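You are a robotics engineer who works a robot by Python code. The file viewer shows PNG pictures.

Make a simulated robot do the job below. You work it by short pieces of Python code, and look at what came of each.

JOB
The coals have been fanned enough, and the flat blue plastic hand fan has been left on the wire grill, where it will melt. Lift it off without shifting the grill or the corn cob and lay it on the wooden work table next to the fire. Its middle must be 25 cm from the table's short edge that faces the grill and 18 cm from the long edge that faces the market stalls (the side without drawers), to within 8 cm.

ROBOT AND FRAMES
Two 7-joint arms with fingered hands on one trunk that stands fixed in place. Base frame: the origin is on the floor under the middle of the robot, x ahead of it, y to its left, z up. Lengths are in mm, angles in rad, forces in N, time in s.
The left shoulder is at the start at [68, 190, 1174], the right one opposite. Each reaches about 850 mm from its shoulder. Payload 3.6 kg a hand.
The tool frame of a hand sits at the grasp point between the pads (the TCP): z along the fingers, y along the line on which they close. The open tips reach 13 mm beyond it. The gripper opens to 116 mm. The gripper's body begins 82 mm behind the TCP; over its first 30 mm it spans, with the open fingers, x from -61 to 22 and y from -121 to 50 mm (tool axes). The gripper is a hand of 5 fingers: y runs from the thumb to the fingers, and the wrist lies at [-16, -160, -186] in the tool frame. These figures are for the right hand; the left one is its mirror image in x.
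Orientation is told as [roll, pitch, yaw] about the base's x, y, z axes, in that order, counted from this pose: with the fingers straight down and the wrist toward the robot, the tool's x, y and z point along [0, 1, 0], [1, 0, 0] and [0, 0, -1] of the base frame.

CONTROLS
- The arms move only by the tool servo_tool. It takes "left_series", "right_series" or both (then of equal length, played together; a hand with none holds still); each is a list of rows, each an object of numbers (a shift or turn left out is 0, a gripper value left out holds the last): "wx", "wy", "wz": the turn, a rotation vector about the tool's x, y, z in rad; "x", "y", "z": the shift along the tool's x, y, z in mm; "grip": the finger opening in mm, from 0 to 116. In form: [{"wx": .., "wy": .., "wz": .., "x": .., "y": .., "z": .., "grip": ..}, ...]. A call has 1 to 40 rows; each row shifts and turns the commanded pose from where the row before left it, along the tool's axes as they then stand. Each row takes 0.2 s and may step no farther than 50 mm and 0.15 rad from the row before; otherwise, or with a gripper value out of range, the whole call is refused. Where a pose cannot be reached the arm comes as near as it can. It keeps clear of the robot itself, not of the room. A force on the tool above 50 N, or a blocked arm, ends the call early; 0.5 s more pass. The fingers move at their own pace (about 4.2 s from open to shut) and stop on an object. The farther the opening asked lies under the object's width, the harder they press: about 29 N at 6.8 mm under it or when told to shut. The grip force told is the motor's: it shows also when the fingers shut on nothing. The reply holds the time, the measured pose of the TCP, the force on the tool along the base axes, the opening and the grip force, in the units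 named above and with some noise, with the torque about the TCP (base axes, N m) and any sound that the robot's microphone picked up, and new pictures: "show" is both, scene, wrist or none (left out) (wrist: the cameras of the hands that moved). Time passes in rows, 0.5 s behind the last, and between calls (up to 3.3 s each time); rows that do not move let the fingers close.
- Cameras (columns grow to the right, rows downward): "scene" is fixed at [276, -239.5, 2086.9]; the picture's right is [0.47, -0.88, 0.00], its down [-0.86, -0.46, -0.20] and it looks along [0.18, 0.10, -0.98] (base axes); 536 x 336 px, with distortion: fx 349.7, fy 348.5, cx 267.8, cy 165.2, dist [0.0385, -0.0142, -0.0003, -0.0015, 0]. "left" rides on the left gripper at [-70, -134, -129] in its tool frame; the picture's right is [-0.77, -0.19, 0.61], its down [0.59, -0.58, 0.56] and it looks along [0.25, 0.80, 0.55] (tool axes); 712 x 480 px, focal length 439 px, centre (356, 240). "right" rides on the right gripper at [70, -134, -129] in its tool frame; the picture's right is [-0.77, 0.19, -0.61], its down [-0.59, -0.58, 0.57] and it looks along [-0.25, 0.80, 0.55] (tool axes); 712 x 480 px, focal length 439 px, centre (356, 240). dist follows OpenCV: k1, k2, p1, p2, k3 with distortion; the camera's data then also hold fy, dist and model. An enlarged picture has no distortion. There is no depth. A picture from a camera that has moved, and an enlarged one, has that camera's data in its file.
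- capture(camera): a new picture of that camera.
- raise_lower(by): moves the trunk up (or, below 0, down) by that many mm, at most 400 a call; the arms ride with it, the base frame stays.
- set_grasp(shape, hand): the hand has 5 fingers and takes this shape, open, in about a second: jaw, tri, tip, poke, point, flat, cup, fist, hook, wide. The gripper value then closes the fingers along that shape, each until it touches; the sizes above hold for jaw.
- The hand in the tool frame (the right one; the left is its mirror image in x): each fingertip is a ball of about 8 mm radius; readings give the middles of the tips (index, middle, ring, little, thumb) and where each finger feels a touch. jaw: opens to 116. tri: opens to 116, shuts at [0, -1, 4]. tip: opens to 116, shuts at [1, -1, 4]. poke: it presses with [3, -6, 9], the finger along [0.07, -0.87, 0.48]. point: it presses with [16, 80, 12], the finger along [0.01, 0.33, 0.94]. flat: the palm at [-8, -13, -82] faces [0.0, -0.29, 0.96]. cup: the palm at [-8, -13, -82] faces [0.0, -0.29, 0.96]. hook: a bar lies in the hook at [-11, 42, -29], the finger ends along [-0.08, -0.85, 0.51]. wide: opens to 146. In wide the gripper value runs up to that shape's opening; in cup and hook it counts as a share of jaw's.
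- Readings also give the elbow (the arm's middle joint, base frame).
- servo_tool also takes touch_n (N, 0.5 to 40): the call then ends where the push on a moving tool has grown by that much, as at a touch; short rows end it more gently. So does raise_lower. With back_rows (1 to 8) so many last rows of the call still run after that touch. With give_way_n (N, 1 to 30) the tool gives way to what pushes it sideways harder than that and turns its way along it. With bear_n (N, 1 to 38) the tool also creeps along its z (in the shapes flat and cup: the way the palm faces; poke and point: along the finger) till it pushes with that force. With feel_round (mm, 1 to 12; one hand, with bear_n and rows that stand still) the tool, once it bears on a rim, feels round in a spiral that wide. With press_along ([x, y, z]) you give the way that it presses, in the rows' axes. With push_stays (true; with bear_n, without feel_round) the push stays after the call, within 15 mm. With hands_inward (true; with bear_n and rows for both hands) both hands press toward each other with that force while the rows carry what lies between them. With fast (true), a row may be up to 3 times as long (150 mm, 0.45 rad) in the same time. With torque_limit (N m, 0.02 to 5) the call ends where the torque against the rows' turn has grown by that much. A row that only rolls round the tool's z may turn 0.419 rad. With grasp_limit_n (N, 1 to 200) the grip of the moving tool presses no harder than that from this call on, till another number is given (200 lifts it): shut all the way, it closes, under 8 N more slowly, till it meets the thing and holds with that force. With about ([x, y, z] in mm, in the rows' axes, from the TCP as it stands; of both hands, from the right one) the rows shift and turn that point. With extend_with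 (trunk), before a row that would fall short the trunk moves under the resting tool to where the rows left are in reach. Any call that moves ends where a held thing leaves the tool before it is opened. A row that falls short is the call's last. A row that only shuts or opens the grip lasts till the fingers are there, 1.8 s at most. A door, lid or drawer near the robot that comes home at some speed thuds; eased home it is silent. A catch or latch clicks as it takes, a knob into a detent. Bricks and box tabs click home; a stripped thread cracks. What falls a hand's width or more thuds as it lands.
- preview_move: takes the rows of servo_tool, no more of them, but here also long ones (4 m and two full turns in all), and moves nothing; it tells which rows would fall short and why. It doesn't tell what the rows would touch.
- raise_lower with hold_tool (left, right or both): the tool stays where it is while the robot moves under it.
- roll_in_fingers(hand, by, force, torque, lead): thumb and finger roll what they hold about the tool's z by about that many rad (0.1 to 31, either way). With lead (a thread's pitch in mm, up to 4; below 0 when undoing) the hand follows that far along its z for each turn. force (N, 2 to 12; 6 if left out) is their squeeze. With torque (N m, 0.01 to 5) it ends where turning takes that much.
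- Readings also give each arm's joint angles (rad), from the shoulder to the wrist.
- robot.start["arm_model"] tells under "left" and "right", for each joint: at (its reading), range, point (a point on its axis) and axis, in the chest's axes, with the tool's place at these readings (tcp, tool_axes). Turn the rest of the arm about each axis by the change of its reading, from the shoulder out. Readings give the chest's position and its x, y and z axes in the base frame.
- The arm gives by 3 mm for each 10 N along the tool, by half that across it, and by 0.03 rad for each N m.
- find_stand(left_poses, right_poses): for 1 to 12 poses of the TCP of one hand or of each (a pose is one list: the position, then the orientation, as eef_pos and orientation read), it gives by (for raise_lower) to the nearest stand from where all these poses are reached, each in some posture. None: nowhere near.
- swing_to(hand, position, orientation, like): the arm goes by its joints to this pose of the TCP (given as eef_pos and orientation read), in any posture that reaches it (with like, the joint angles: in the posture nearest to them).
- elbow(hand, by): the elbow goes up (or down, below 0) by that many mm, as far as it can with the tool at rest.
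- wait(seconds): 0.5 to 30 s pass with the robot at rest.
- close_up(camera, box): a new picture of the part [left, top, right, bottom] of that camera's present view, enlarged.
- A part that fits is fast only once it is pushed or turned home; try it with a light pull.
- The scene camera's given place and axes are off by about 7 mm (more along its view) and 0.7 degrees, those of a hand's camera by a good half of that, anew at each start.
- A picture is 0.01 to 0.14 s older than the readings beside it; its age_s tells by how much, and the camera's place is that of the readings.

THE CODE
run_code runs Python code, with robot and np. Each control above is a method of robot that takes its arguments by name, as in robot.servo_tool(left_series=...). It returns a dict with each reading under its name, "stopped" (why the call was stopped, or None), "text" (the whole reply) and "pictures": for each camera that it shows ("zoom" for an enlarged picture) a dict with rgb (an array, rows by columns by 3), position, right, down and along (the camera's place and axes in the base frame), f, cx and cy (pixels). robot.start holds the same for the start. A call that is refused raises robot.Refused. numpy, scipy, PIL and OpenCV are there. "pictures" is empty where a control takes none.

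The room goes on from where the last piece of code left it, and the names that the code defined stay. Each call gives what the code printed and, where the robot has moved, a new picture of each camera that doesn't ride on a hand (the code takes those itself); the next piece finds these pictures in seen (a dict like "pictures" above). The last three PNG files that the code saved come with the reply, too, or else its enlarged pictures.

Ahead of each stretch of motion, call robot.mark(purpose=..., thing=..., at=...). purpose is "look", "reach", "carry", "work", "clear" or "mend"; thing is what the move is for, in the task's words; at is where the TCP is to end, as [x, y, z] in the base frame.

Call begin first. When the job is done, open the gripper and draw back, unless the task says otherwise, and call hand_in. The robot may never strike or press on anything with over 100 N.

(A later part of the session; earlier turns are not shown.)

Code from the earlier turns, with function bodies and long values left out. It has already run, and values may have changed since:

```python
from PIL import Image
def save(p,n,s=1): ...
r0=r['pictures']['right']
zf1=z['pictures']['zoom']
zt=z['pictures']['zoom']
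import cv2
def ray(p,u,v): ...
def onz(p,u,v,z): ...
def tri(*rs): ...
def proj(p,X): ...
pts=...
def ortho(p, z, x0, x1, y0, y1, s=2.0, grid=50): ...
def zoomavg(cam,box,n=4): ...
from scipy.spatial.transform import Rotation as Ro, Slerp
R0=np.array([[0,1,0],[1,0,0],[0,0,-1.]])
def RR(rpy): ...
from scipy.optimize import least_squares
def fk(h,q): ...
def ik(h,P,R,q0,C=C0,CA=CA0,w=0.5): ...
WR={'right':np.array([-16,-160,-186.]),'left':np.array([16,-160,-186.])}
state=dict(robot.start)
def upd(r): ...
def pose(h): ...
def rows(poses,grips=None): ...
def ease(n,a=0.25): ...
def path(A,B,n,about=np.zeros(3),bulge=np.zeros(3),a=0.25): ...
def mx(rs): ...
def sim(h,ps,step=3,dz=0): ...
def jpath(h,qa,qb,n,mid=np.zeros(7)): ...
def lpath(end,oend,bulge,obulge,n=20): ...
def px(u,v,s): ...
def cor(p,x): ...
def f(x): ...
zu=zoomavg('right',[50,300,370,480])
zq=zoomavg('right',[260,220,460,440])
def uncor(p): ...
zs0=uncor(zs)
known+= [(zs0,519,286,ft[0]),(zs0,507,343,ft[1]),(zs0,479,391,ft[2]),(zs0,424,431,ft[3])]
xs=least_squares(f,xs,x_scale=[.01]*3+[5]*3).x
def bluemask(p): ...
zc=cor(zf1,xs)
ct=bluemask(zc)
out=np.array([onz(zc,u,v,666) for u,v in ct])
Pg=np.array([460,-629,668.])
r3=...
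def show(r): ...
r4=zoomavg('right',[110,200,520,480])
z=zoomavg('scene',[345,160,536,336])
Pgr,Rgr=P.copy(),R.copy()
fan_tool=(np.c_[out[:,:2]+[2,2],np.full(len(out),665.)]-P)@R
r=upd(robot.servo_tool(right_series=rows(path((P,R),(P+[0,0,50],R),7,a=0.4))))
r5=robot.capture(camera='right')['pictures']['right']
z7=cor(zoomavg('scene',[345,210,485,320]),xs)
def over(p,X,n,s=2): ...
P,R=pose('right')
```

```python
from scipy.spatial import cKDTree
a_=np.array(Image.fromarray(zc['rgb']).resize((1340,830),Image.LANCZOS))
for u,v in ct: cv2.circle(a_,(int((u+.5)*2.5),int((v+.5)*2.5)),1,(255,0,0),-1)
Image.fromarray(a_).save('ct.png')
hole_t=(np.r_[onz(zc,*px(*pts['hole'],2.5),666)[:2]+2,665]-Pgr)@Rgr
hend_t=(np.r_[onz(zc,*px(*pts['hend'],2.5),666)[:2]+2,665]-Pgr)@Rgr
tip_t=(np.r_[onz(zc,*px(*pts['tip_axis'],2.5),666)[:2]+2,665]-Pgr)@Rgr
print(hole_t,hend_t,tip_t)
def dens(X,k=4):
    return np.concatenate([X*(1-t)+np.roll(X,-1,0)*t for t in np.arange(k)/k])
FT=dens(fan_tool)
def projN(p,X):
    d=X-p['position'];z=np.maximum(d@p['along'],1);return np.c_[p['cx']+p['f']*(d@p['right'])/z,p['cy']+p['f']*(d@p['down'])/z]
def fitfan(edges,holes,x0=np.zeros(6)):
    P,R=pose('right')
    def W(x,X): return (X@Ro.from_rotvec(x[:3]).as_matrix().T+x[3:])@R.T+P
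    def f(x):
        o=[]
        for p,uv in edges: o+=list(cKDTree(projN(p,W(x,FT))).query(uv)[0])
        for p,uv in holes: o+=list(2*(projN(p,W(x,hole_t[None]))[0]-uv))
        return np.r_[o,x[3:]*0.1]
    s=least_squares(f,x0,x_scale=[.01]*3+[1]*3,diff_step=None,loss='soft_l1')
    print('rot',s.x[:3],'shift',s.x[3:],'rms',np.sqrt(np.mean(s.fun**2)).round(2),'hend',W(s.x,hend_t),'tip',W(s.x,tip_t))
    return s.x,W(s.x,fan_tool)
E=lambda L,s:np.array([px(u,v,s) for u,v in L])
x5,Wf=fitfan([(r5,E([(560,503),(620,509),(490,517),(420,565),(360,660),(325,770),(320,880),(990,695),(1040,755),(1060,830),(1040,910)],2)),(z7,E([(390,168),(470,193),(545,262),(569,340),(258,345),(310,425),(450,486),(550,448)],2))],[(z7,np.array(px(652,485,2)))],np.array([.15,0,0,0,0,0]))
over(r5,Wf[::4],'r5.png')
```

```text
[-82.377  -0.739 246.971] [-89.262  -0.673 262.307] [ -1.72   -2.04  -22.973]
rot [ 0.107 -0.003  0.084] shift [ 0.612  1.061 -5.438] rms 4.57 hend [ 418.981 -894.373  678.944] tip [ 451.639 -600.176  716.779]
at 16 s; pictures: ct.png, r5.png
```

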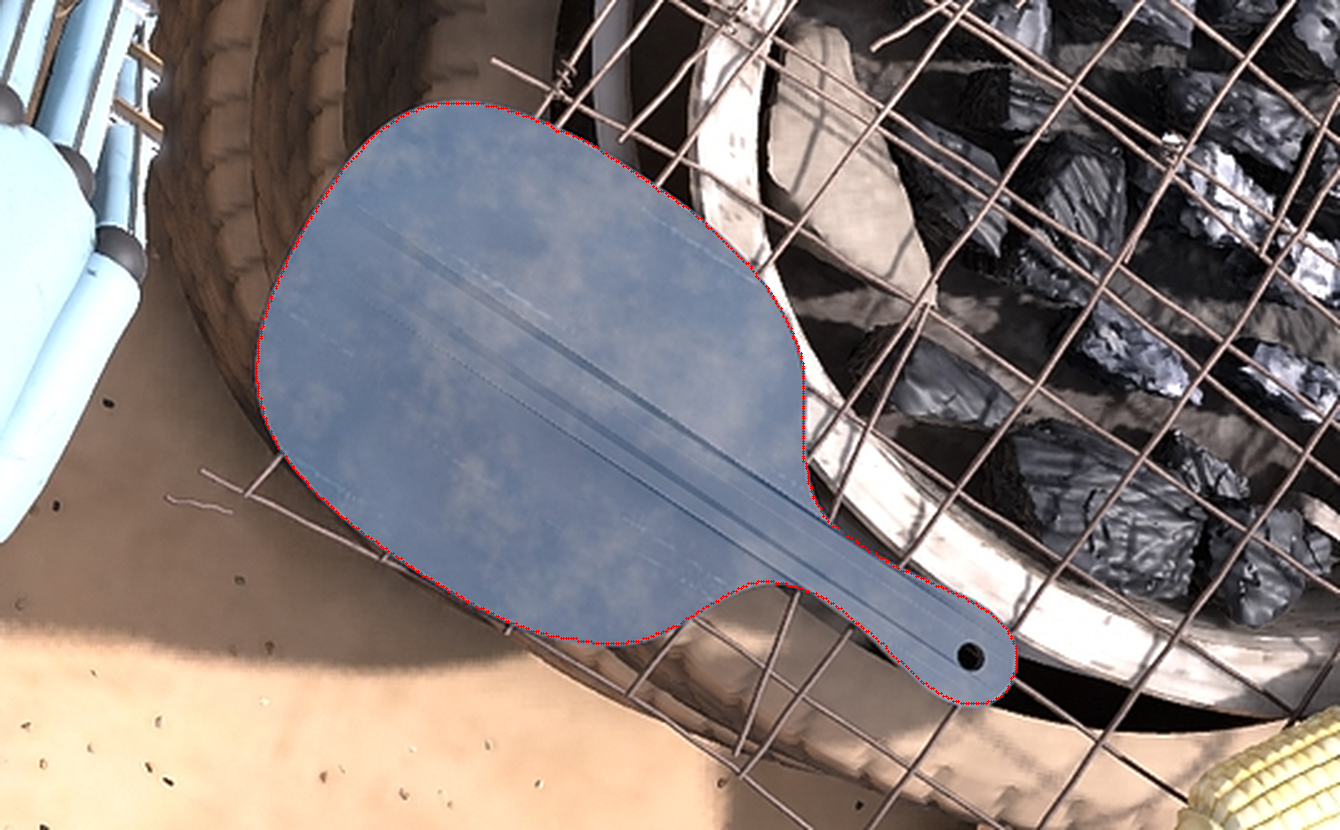

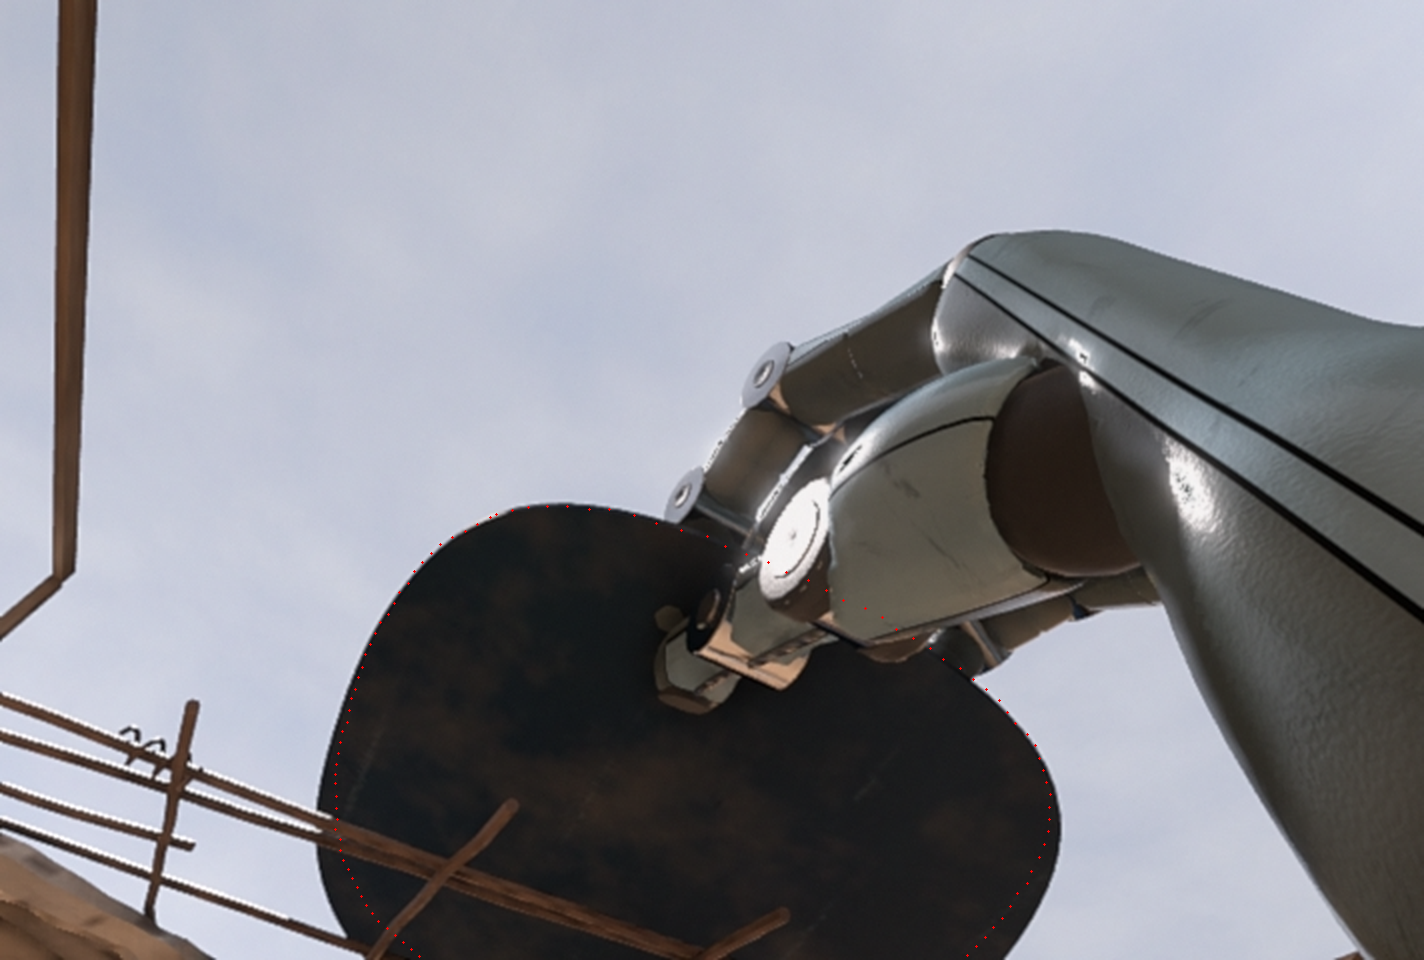

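```python
known+=[(zs0,934,160,np.array([539,-638.9,660.5]))]*6+[(zs0,1081,252,np.array([533.9,-694.7,662.5]))]*6
xs=least_squares(f,xs,x_scale=[.01]*3+[5]*3).x;print(xs)
zc=cor(zf1,xs);out=np.array([onz(zc,u,v,664.5) for u,v in ct])
from scipy.ndimage import gaussian_filter1d
out=gaussian_filter1d(out,3,axis=0,mode='wrap');tg=np.roll(out,-1,0)-np.roll(out,1,0);nr=np.c_[tg[:,1],-tg[:,0],0*tg[:,0]];nr/=np.linalg.norm(nr,axis=1)[:,None]
if (nr*(out-out.mean(0))).sum()<0: nr=-nr
out=out+0.9*nr;fan_tool=(out-Pgr)@Rgr;FT=dens(fan_tool)
hole_t,hend_t,tip_t=[(onz(zc,*px(*pts[k],2.5),z_)-Pgr)@Rgr for k,z_ in (('hole',667),('hend',667),('tip_axis',664.5))]
print('hole before',onz(zc,*px(*pts['hole'],2.5),667),'now',onz(cor(uncor(z7),xs),*px(652,485,2),667))
P,R=pose('right')
robot.mark(purpose='carry',thing='blue plastic hand fan',at=(P+[0,-10,70]).tolist())
r=upd(robot.servo_tool(right_series=rows(path((P,R),(P+[-1,-10,70],R),8,a=0.4))));show(r)
r6=robot.capture(camera='right')['pictures']['right']
z8=cor(zoomavg('scene',[345,210,485,320]),xs)
P,R=pose('right');Wf=fan_tool@Ro.from_rotvec([0.16,0,0.07]).as_matrix().T@R.T+P
over(z8,Wf[::4],'z8.png');over(r6,Wf[::4],'r6.png')
```

```text
[ 0.02  -0.004 -0.01   5.891  9.144  4.715]
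hole before [ 425.515 -883.108  667.   ] now [ 428.422 -881.327  667.   ]
stopped None
clock: 17.9
right_eef_pos: [456.4, -639.6, 786.9]
right_orientation: [0.244, -1.565, -1.626]
right_contact_force: [0.1, 0.3, 0.1]
right_wrist_torque: [0.08, -0.04, 0.0]
right_width: 0.0
right_finger_force: 28.9
right_shape: jaw
right_fingertips: [[7.5, 5.8, 4.0], [-8.4, 4.7, 3.3], [-27.1, 2.3, -1.7], [-43.8, 3.0, -17.1], [0.1, -8.2, 3.2]]
right_touch: [[9.9, 0.5, 4.2], [-7.9, -0.7, 3.0], [-26.4, -2.9, -2.0], [-42.6, -2.6, -18.1], [0.2, -2.0, 4.2]]
right_joint angles: [0.169, 0.712, 0.552, 1.923, -1.58, -1.21, 1.646]
right_elbow: [123.2, -404.0, 586.7]
right joints allow a turn about the tool's z of: [5.061, -1.571]
trunk travel left (down, up): [-13.0, 750.0]
chest position: [161.9, 0.2, 820.8]
chest axes: [[0.8424, 0.0, -0.5388], [0.0, 1.0, 0.0001], [0.5388, -0.0001, 0.8424]]
at 18 s; pictures: scene, z8.png, r6.png
```

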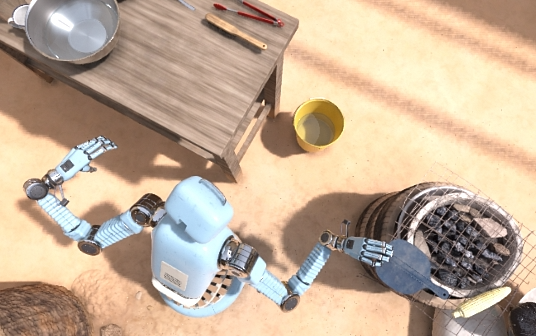

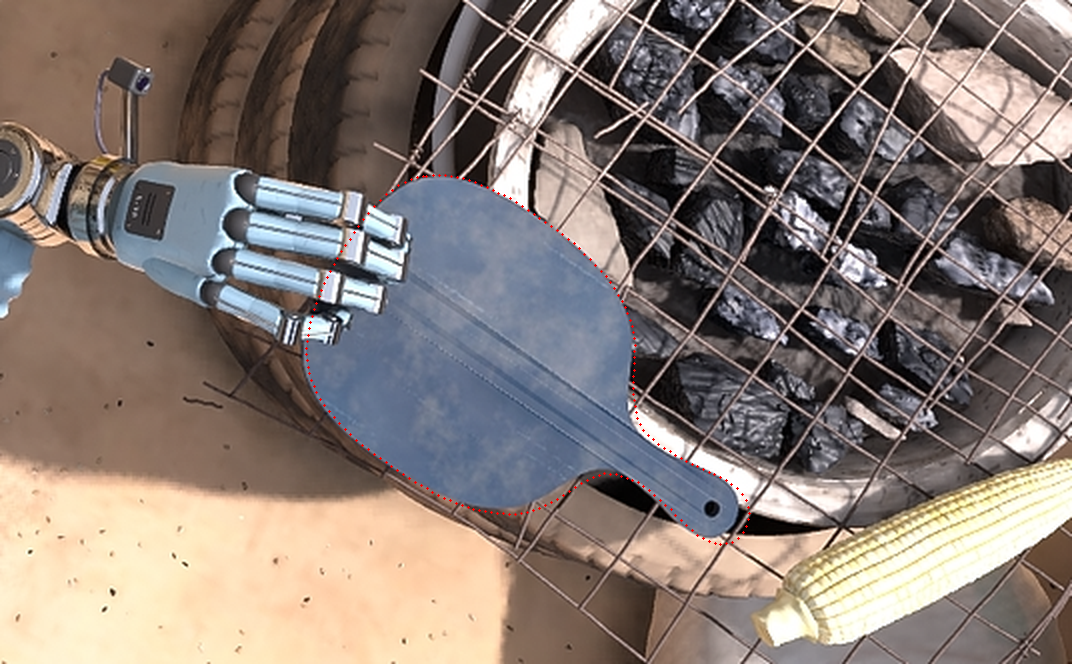

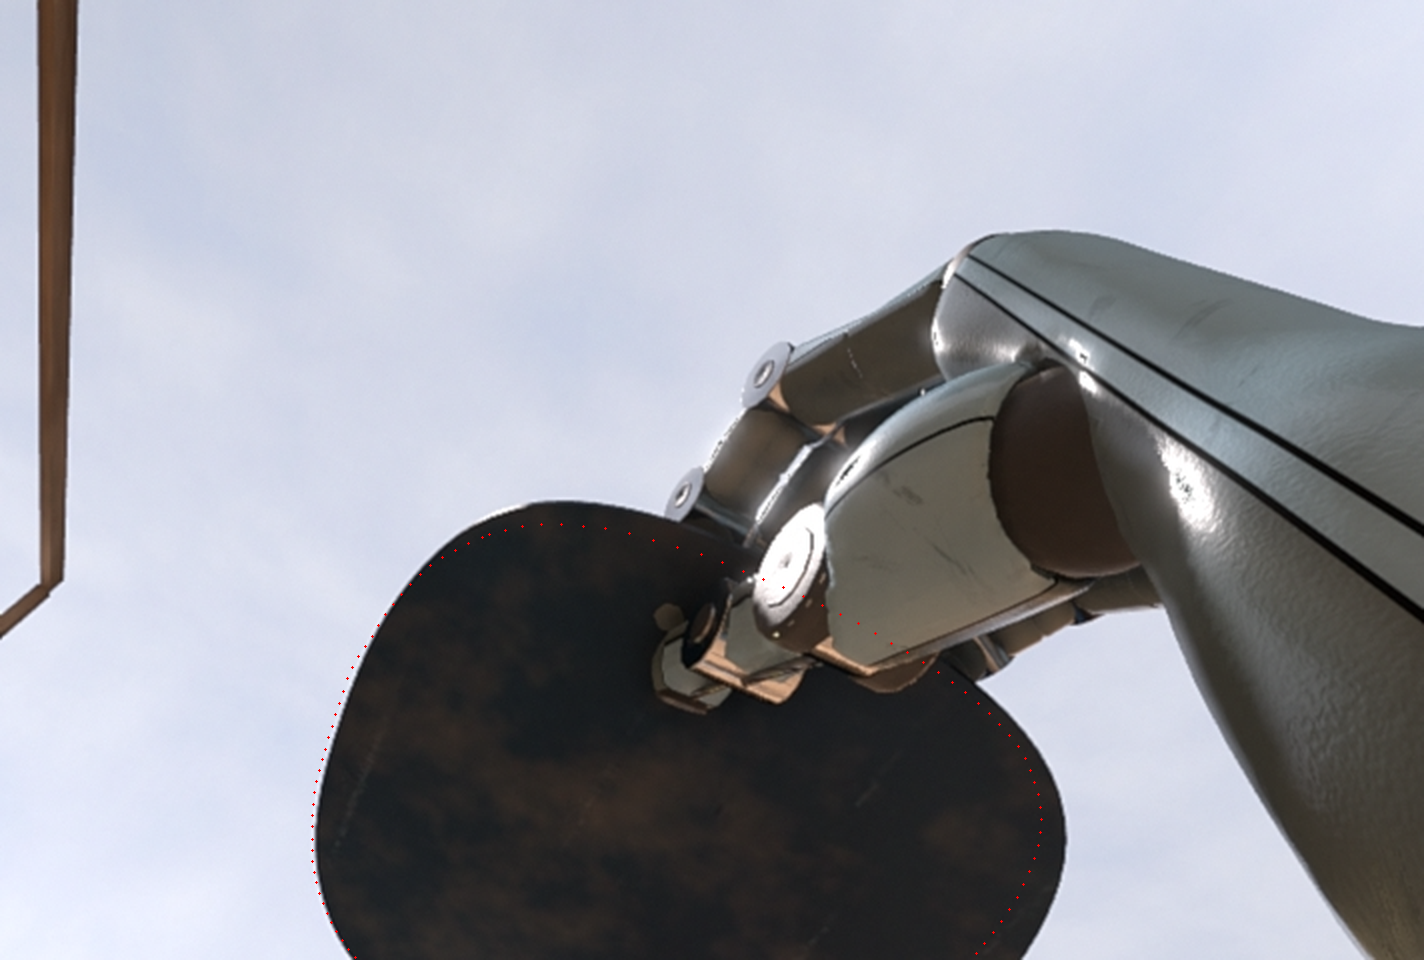

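```python
x6,Wf=fitfan([(r6,E([(560,501),(620,508),(490,517),(420,570),(365,660),(327,770),(317,880),(1000,700),(1045,755),(1066,830),(1050,910)],2)),(z8,E([(450,177),(530,214),(610,283),(633,350),(306,360),(360,445),(505,511),(605,472)],2))],[(z8,np.array(px(712,508,2)))],x5)
for yaw in (0.4,0.55,0.65,0.8,0.95):
    c,s=np.cos(yaw),np.sin(yaw);T=np.array([636,298])-103*np.array([c,s])+41*np.array([-s,c])
    print(yaw,T,[robot.find_stand(right_poses=[[T[0],T[1],z_,0,p_,yaw]])['by'] for z_,p_ in ((1000,-1.4),(950,-1.2),(910,-1.0),(905,-0.8))],
      robot.find_stand(right_poses=[[T[0],T[1],z_,0,p_,yaw] for z_,p_ in ((1000,-1.4),(950,-1.2),(910,-1.0),(905,-0.8))]+[[T[0]-60*c,T[1]-60*s,905,0,-0.8,yaw]])['by'])
```

```text
rot [0.152 0.002 0.133] shift [-0.308  0.106 -5.795] rms 2.21 hend [ 422.082 -901.308  736.196] tip [ 449.16  -610.881  788.045]
0.4 [525.165 295.653] [None, 100.0, 100.0, None] None
0.55 [526.76  279.117] [0.0, 0.0, 0.0, 0.0] 100.0
0.65 [529.191 268.305] [0.0, 0.0, 0.0, 0.0] 100.0
0.8 [534.828 252.677] [0.0, 0.0, 0.0, 0.0] 0.0
0.95 [542.737 238.067] [0.0, 0.0, 0.0, 0.0] 0.0
at 18 s; pictures: scene
```

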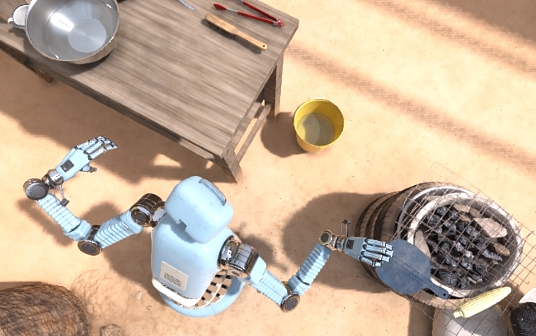

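```python
P,R=pose('right')
robot.mark(purpose='carry',thing='blue plastic hand fan',at=(P+[0,0,270]).tolist())
r=upd(robot.raise_lower(by=270));print(r['text'])
r7=robot.capture(camera='right')['pictures']['right']
def fanW(x,X=None,PR=None):
    P,R=pose('right') if PR is None else PR
    X=fan_tool if X is None else X
    return (X@Ro.from_rotvec(x[:3]).as_matrix().T+x[3:])@R.T+P
over(r7,fanW(x6)[::4],'r7.png')
```

```text
clock: 21.8
left_eef_pos: [260.7, 481.0, 1009.8]
left_orientation: [-0.003, -0.403, -0.3]
left_contact_force: [0.1, -0.3, 0.2]
left_wrist_torque: [0.0, -0.02, 0.0]
left_width: 115.8
left_finger_force: 0.0
left_shape: jaw
left_fingertips: [[-9.6, 66.1, 4.6], [11.0, 66.1, 4.8], [28.6, 66.3, -0.6], [43.8, 65.8, -20.2], [0.4, -66.7, 4.0]]
left_joint angles: [-0.398, 0.696, 1.511, 2.009, 2.002, -1.511, -0.602]
left_elbow: [-74.2, 407.5, 910.7]
right_eef_pos: [457.0, -638.7, 1054.8]
right_orientation: [-0.229, -1.561, -1.154]
right_contact_force: [-0.1, 0.2, -0.7]
right_wrist_torque: [0.06, -0.02, 0.01]
right_width: 0.0
right_finger_force: 29.2
right_shape: jaw
right_fingertips: [[9.4, 5.8, 4.0], [-10.2, 4.5, 4.1], [-27.7, 2.7, -0.6], [-43.3, 2.6, -17.1], [0.9, -7.8, 2.5]]
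right_touch: [[9.8, 1.2, 3.4], [-9.1, -1.6, 3.5], [-25.6, -2.6, -2.4], [-42.0, -2.8, -17.8], [-0.2, -3.4, 3.5]]
right_joint angles: [0.237, 0.651, 0.34, 1.592, -1.763, -1.117, 1.669]
right_elbow: [131.5, -386.6, 845.7]
trunk travel left (down, up): [-283.0, 480.0]
chest position: [53.8, 0.8, 1089.1]
chest axes: [[0.9841, 0.0, -0.1777], [0.0, 1.0, 0.0], [0.1777, 0.0, 0.9841]]
at 22 s; pictures: scene, r7.png
```

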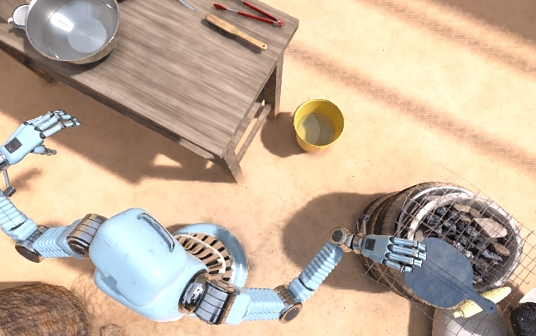

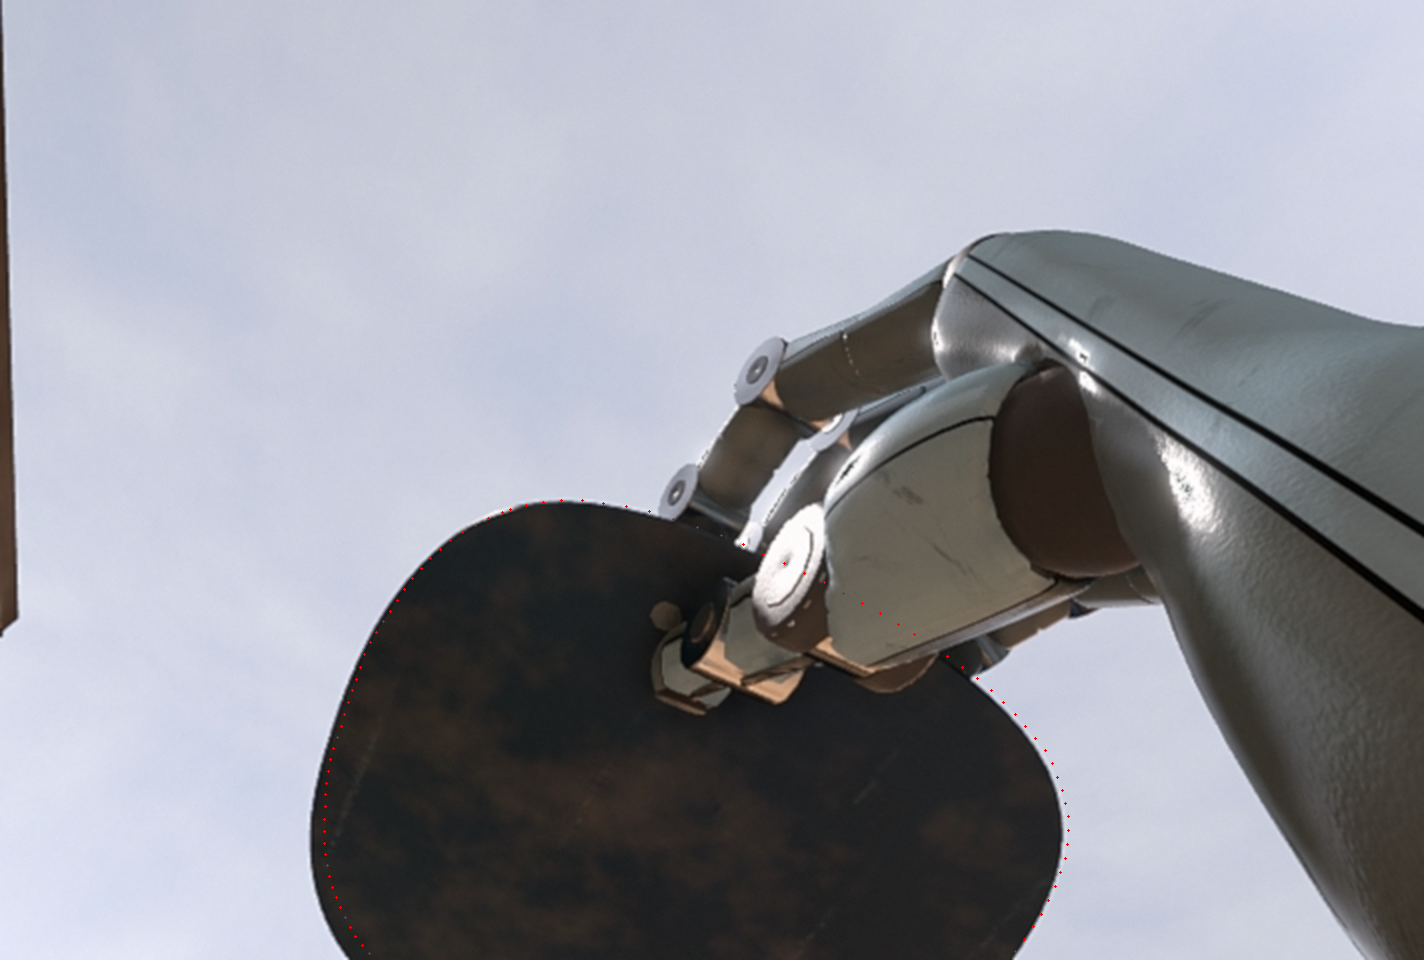

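```python
def toolray(p,u,v,PR,xp):
    o,d=ray(p,u,v);o=PR[1].T@(o-PR[0]);d=PR[1].T@d;return (o+d*(xp-o[0])/d[0]).round(1)
PR=pose('right')
print('shut IP',toolray(r7,352,313.5,PR,11),'far',toolray(r7,389,351,PR,-10),'near',toolray(r7,344,331,PR,10),'MCP',toolray(r7,393.5,280,PR,14))
PR2=(np.array([415.2,-515.3,691.0]),RR([-0.008,-1.356,-1.361]))
print('57 IP',toolray(zq,306,262,PR2,11),'far',toolray(zq,388,360,PR2,-10),'near',toolray(zq,294,317,PR2,10),'MCP',toolray(zq,418,142,PR2,14))
PR0=(np.array(robot.start['right_eef_pos']),R0)
print('116 IP',toolray(r0,321,431,PR0,11),'MCP',toolray(r0,384,338,PR0,14))
YAW=0.75;dv=np.array([np.cos(YAW),np.sin(YAW),0]);lv=np.array([-dv[1],dv[0],0])
Tpl=np.array([636,298,905.])-95*dv+41*lv;print(Tpl)
Ppre=Tpl+20*dv+[0,0,130];Rpre=RR([0,-1.3,YAW])
pc=path(PR,(Ppre,Rpre),34,WR['right'],[20,-20,10]);rc=rows(pc);print(mx(rc));sim('right',pc,4)
for PRi in pc[18::4]: print(fanW(x6,hend_t,PRi).round(0),fanW(x6,None,PRi)[:,2].min().round(0))
ext=[pc[-1],(Tpl+[0,0,60],RR([0,-1.2,YAW])),(Tpl,RR([0,-1.0,YAW])),(Tpl+[0,0,10],RR([0,-0.75,YAW])),(Tpl-10*dv+[0,0,10],RR([0,-0.5,YAW])),(Tpl-40*dv+[0,0,10],RR([0,-0.45,YAW])),(Tpl-90*dv+[0,0,110],RR([0,-0.5,YAW]))]
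print(robot.preview_move(right_series=rc+rows(ext))['text'])
```

```text
shut IP [ 11.  -12.8 -15.6] far [-10.  -17.3 -14.9] near [ 10.  -18.6 -11. ] MCP [ 14.  -18.3 -45.1]
57 IP [ 11.  -27.9 -13.5] far [-10.  -34.9 -12.4] near [ 10.  -38.8 -12.9] MCP [ 14.  -23.7 -45.6]
116 IP [ 11.  -62.2 -12.3] MCP [ 14.  -43.5 -42.1]
[538.542 263.244 905.   ]
(np.float64(41.233891503177965), np.float64(0.08390687108530931))
0 [ 457. -639. 1055.] [ 0.24  0.65  0.34  1.59 -1.76 -1.11  1.67] 0.0 el [ 130. -384.  844.] wr [ 406. -457.  897.]
4 [ 475. -616. 1056.] [ 0.24  0.64  0.31  1.64 -1.75 -1.08  1.67] 0.0 el [ 130. -381.  842.] wr [ 408. -439.  899.]
8 [ 527. -541. 1059.] [ 0.25  0.62  0.2   1.76 -1.7  -0.98  1.65] 0.0 el [ 135. -372.  836.] wr [ 415. -383.  907.]
12 [ 586. -415. 1059.] [ 0.3   0.57  0.02  1.9  -1.63 -0.84  1.62] 0.0 el [ 150. -353.  827.] wr [ 421. -301.  915.]
16 [ 623. -270. 1055.] [ 0.38  0.49 -0.17  1.97 -1.57 -0.72  1.58] 0.0 el [ 176. -325.  819.] wr [ 423. -214.  922.]
20 [ 635. -112. 1050.] [ 0.49  0.38 -0.37  1.97 -1.51 -0.61  1.55] 0.0 el [ 208. -283.  814.] wr [ 422. -124.  927.]
24 [ 620.   50. 1044.] [ 0.62  0.24 -0.57  1.89 -1.47 -0.51  1.58] 0.0 el [ 239. -229.  817.] wr [416. -30. 930.]
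28 [ 583.  196. 1038.] [ 0.75  0.09 -0.72  1.72 -1.52 -0.44  1.74] 0.0 el [ 265. -171.  831.] wr [408.  60. 931.]
32 [ 557.  268. 1035.] [ 0.84  0.02 -0.81  1.6  -1.58 -0.43  1.9 ] 0.0 el [ 280. -141.  846.] wr [402. 107. 931.]
34 [ 553.  277. 1035.] [ 0.85  0.01 -0.82  1.59 -1.59 -0.43  1.93] 0.0 el [ 282. -137.  848.] wr [402. 113. 931.]
[ 846. -334.  973.] 970.0
[874. -96. 954.] 951.0
[849. 150. 936.] 933.0
[799. 318. 924.] 921.0
[777. 372. 921.] 918.0
every row is in reach
right fingertips at the last pose, as now bent (base frame): [[471.0, 214.0, 1013.0], [483.0, 199.0, 1012.0], [492.0, 184.0, 1016.0], [497.0, 167.0, 1030.0], [467.0, 199.0, 1007.0]]
at 22 s; pictures: scene
```

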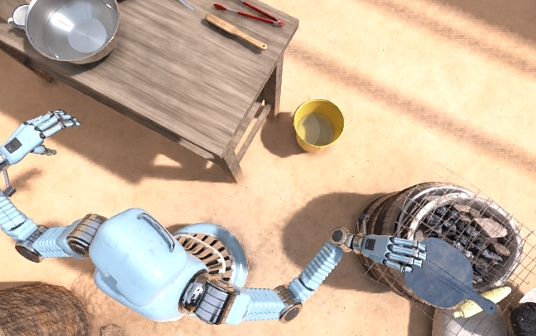

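```python
YAW=0.66;dv=np.array([np.cos(YAW),np.sin(YAW),0]);lv=np.array([-dv[1],dv[0],0])
Tpl=np.array([530,271,922.]);fd=np.array([np.cos(YAW-0.32),np.sin(YAW-0.32),0])
Ppre=Tpl+20*fd+[0,0,105];Rpre=RR([0,-1.3,YAW])
pc=path(pose('right'),(Ppre,Rpre),36,WR['right'],[5,-10,15]);rc=rows(pc);print(mx(rc))
ext=[pc[-1],(Tpl,RR([0,-1.1,YAW])),(Tpl-15*dv,RR([0,-0.85,YAW])),(Tpl-45*dv,RR([0,-0.8,YAW])),(Tpl-45*dv+[-50,-110,110],RR([0,-0.8,YAW]))]
t=robot.preview_move(right_series=rc+rows(ext))['text'];print(t)
if t.startswith('every'):
    robot.mark(purpose='carry',thing='blue plastic hand fan',at=Ppre.tolist())
    r=upd(robot.servo_tool(right_series=rc));show(r)
    r8=robot.capture(camera='right')['pictures']['right'];l8=robot.capture(camera='left')['pictures']['left']
    z9=cor(zoomavg('scene',[80,10,310,170]),xs)
    over(r8,fanW(x6)[::4],'r8.png');over(l8,fanW(x6)[::6],'l8.png');over(z9,fanW(x6)[::6],'z9.png')
```

```text
(np.float64(38.06063194373315), np.float64(0.07604131130370877))
every row is in reach
right fingertips at the last pose, as now bent (base frame): [[444.0, 145.0, 1032.0], [455.0, 129.0, 1031.0], [462.0, 113.0, 1034.0], [462.0, 94.0, 1045.0], [441.0, 133.0, 1023.0]]
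stopped None
clock: 29.4
right_eef_pos: [550.0, 278.6, 1025.0]
right_orientation: [-0.023, -1.306, 0.679]
right_contact_force: [0.6, 0.3, 0.5]
right_wrist_torque: [0.04, -0.03, 0.0]
right_width: 7.5
right_finger_force: 0.1
right_shape: jaw
right_fingertips: [[9.0, 5.3, 5.5], [-10.2, 6.3, 5.1], [-26.9, 4.0, -0.1], [-43.5, 7.1, -17.5], [-1.3, -7.3, 1.1]]
right_joint angles: [0.901, 0.03, -0.946, 1.571, -1.508, -0.641, 1.843]
right_elbow: [293.9, -139.8, 857.0]
right joints allow a turn about the tool's z of: [0.524, -2.443]
trunk travel left (down, up): [-283.0, 480.0]
chest position: [54.0, 1.2, 1088.9]
chest axes: [[0.984, -0.0001, -0.178], [0.0, 1.0, -0.0004], [0.178, 0.0004, 0.984]]
at 30 s; pictures: scene, r8.png, l8.png, z9.png
```

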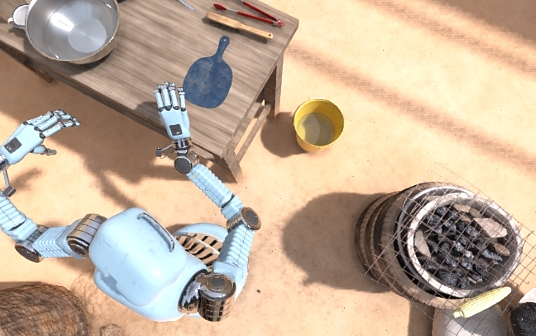

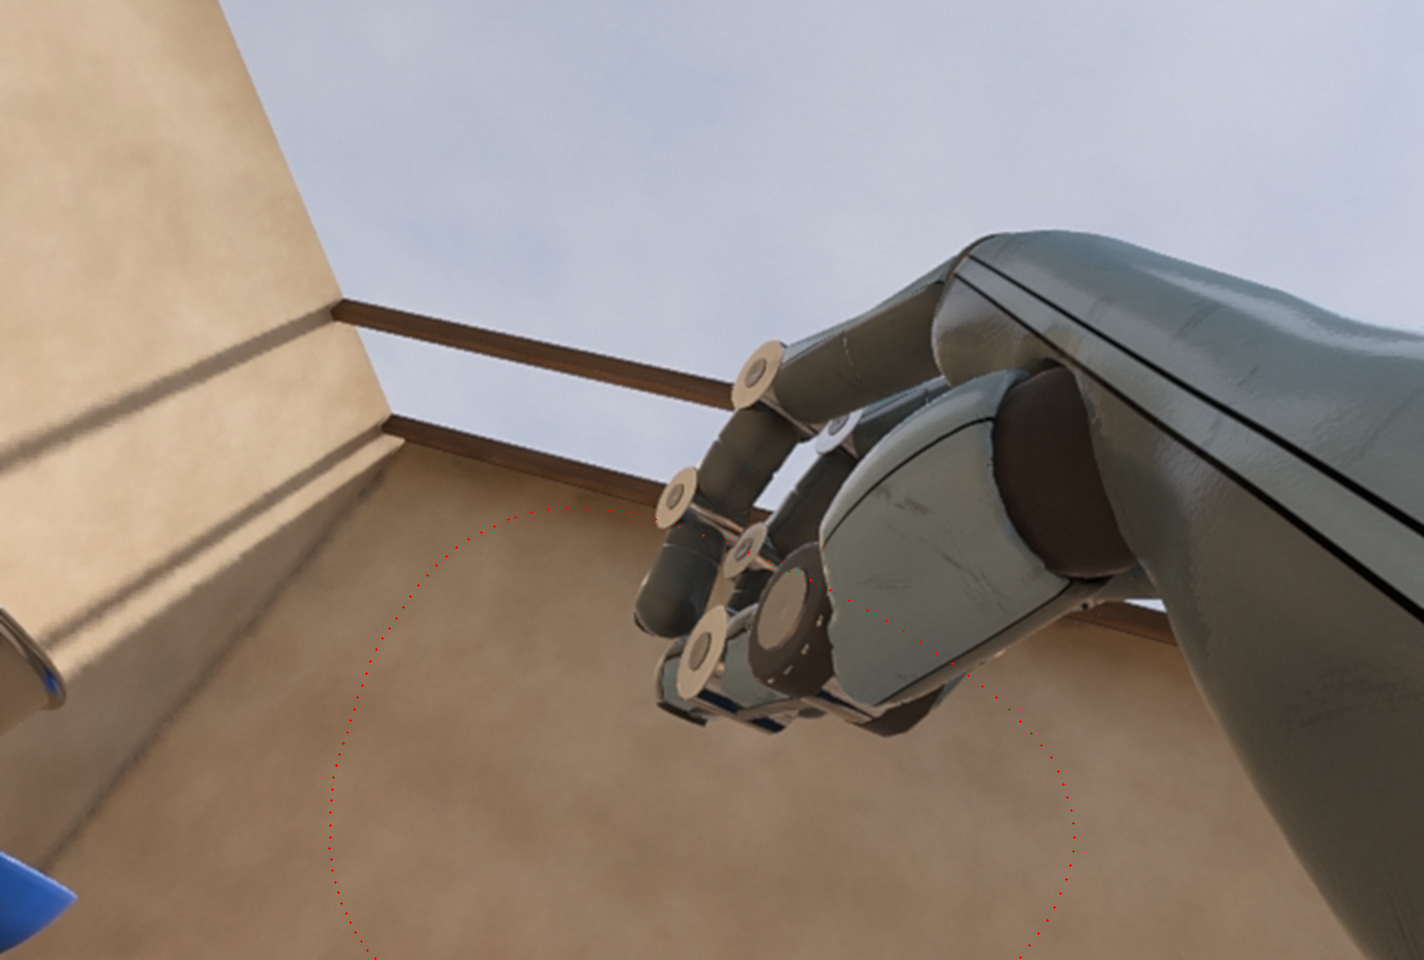

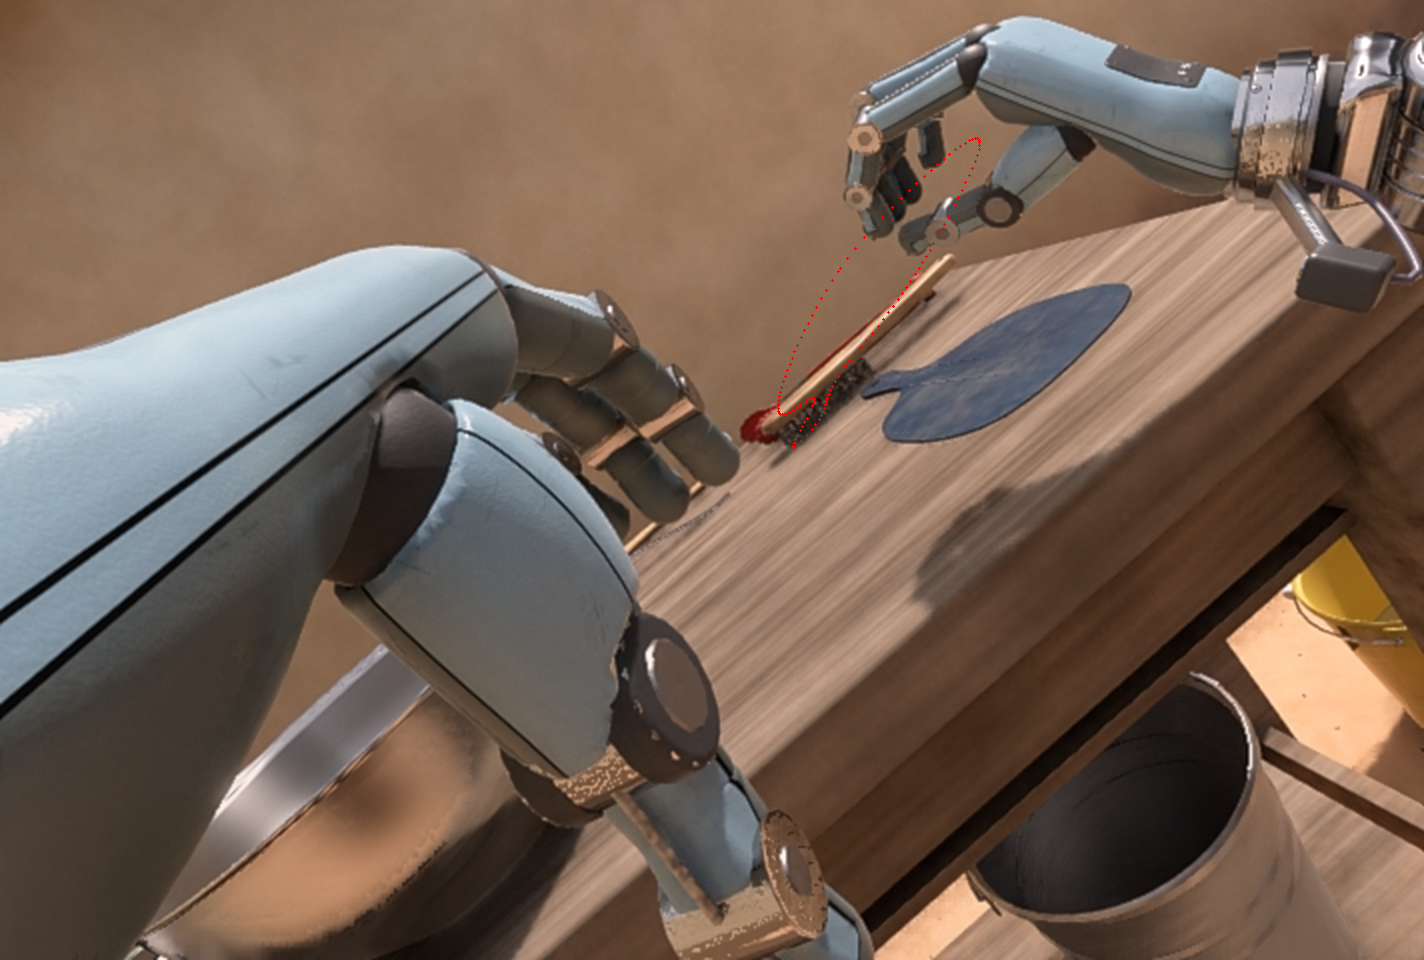

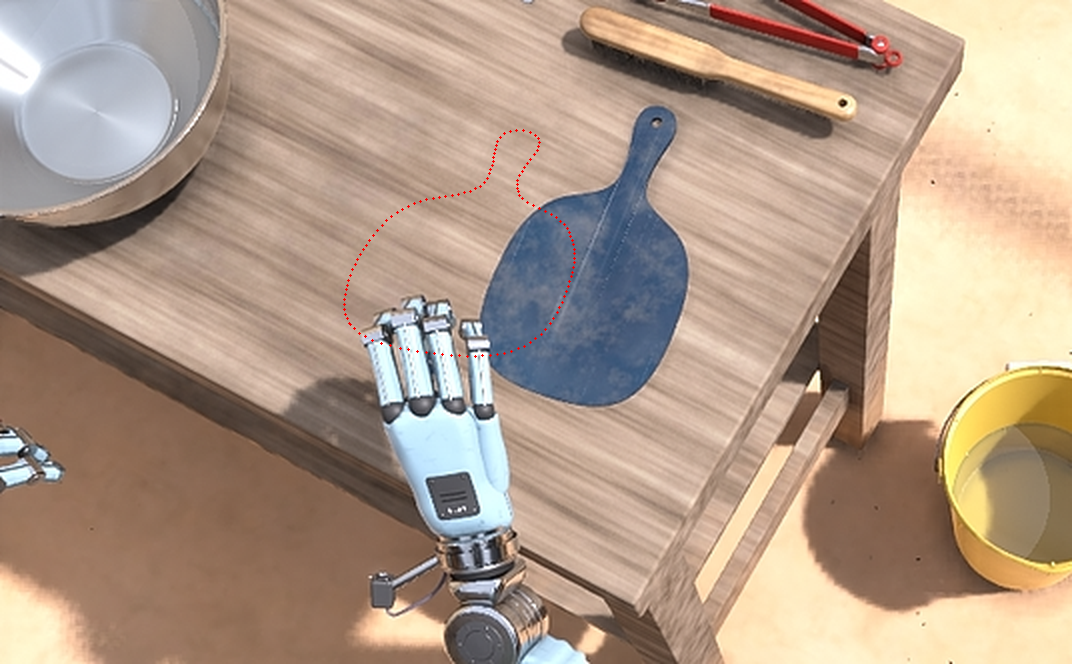

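```python
print(r['text'])
# scene correction for the table area: fingertips now + earlier, table corners from the left camera
P,R=pose('right');ft=[P+R@np.array(t) for t in state['right_fingertips']]
xs_grill=xs.copy();xs_t=np.array([0.011,0.002,-0.003,0.744,-1.485,5.262])
for nm,x_ in (('first',xs_t),('second',np.array([0.016,0.002,-0.002,1.328,2.436,4.902])),('grill',xs_grill)):
    p=cor(uncor(z9),x_);g=lambda u,v,z_=882:onz(p,*px(u,v,2),z_).round(0)
    print(nm,'corner',g(638,607,880),'far',g(963,37,880),'edge',g(0,255,880),'hole',g(656,122,885),'hend',g(660,106,885),'tip',g(543,397))
    pb=cor(zt,x_);print('  brush before',onz(pb,*px(520,68,2.5),915).round(0),onz(pb,*px(773,199,2.5),915).round(0),'now',g(581,20,915),g(843,104,915))
    print('  tongs before',onz(pb,*px(853,104,2.5),890).round(0),'now',g(893,59,890))
z9=cor(uncor(z9),xs_t)
Image.fromarray(ortho(z9,882,400,1100,0,700,1.4,50)).save('o9.png')
Image.fromarray(ortho(l8,882,400,1100,0,700,1.4,50)).save('o8.png')
zside=zoomavg('left',[400,0,712,230]);save(zside,'zside.png',2)
```

```text
clock: 29.4
left_eef_pos: [260.9, 481.3, 1010.0]
left_orientation: [-0.003, -0.404, -0.302]
left_contact_force: [0.6, 0.1, 0.6]
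left_wrist_torque: [0.01, -0.03, 0.01]
left_width: 115.8
left_finger_force: 0.1
left_shape: jaw
left_fingertips: [[-9.6, 66.1, 4.6], [11.0, 66.1, 4.8], [28.6, 66.3, -0.6], [43.8, 65.8, -20.2], [0.4, -66.7, 4.0]]
left_joint angles: [-0.398, 0.696, 1.513, 2.009, 2.002, -1.511, -0.602]
left_elbow: [-74.2, 407.5, 910.7]
right_eef_pos: [550.0, 278.6, 1025.0]
right_orientation: [-0.023, -1.306, 0.679]
right_contact_force: [0.6, 0.3, 0.5]
right_wrist_torque: [0.04, -0.03, 0.0]
right_width: 7.5
right_finger_force: 0.1
right_shape: jaw
right_fingertips: [[9.0, 5.3, 5.5], [-10.2, 6.3, 5.1], [-26.9, 4.0, -0.1], [-43.5, 7.1, -17.5], [-1.3, -7.3, 1.1]]
right_joint angles: [0.901, 0.03, -0.946, 1.571, -1.508, -0.641, 1.843]
right_elbow: [293.9, -139.8, 857.0]
right joints allow a turn about the tool's z of: [0.524, -2.443]
trunk travel left (down, up): [-283.0, 480.0]
chest position: [54.0, 1.2, 1088.9]
chest axes: [[0.984, -0.0001, -0.178], [0.0, 1.0, -0.0004], [0.178, 0.0004, 0.984]]
first corner [458.  45. 880.] far [1074.   53.  880.] edge [467. 710. 880.] hole [860. 258. 885.] hend [876. 262. 885.] tip [582. 212. 882.]
  brush before [897. 357. 915.] [891. 107. 915.] now [901. 356. 915.] [940. 107. 915.]
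  tongs before [1018.   97.  890.] now [1017.   96.  890.]
second corner [461.  46. 880.] far [1079.   54.  880.] edge [470. 713. 880.] hole [864. 259. 885.] hend [880. 264. 885.] tip [585. 214. 882.]
  brush before [901. 359. 915.] [895. 108. 915.] now [906. 358. 915.] [944. 108. 915.]
  tongs before [1023.   98.  890.] now [1021.   97.  890.]
grill corner [456.  47. 880.] far [1076.   61.  880.] edge [460. 718. 880.] hole [859. 265. 885.] hend [875. 270. 885.] tip [580. 217. 882.]
  brush before [896. 366. 915.] [891. 113. 915.] now [900. 365. 915.] [940. 115. 915.]
  tongs before [1019.  105.  890.] now [1018.  105.  890.]
at 30 s; pictures: o9.png, o8.png, zside.png
```

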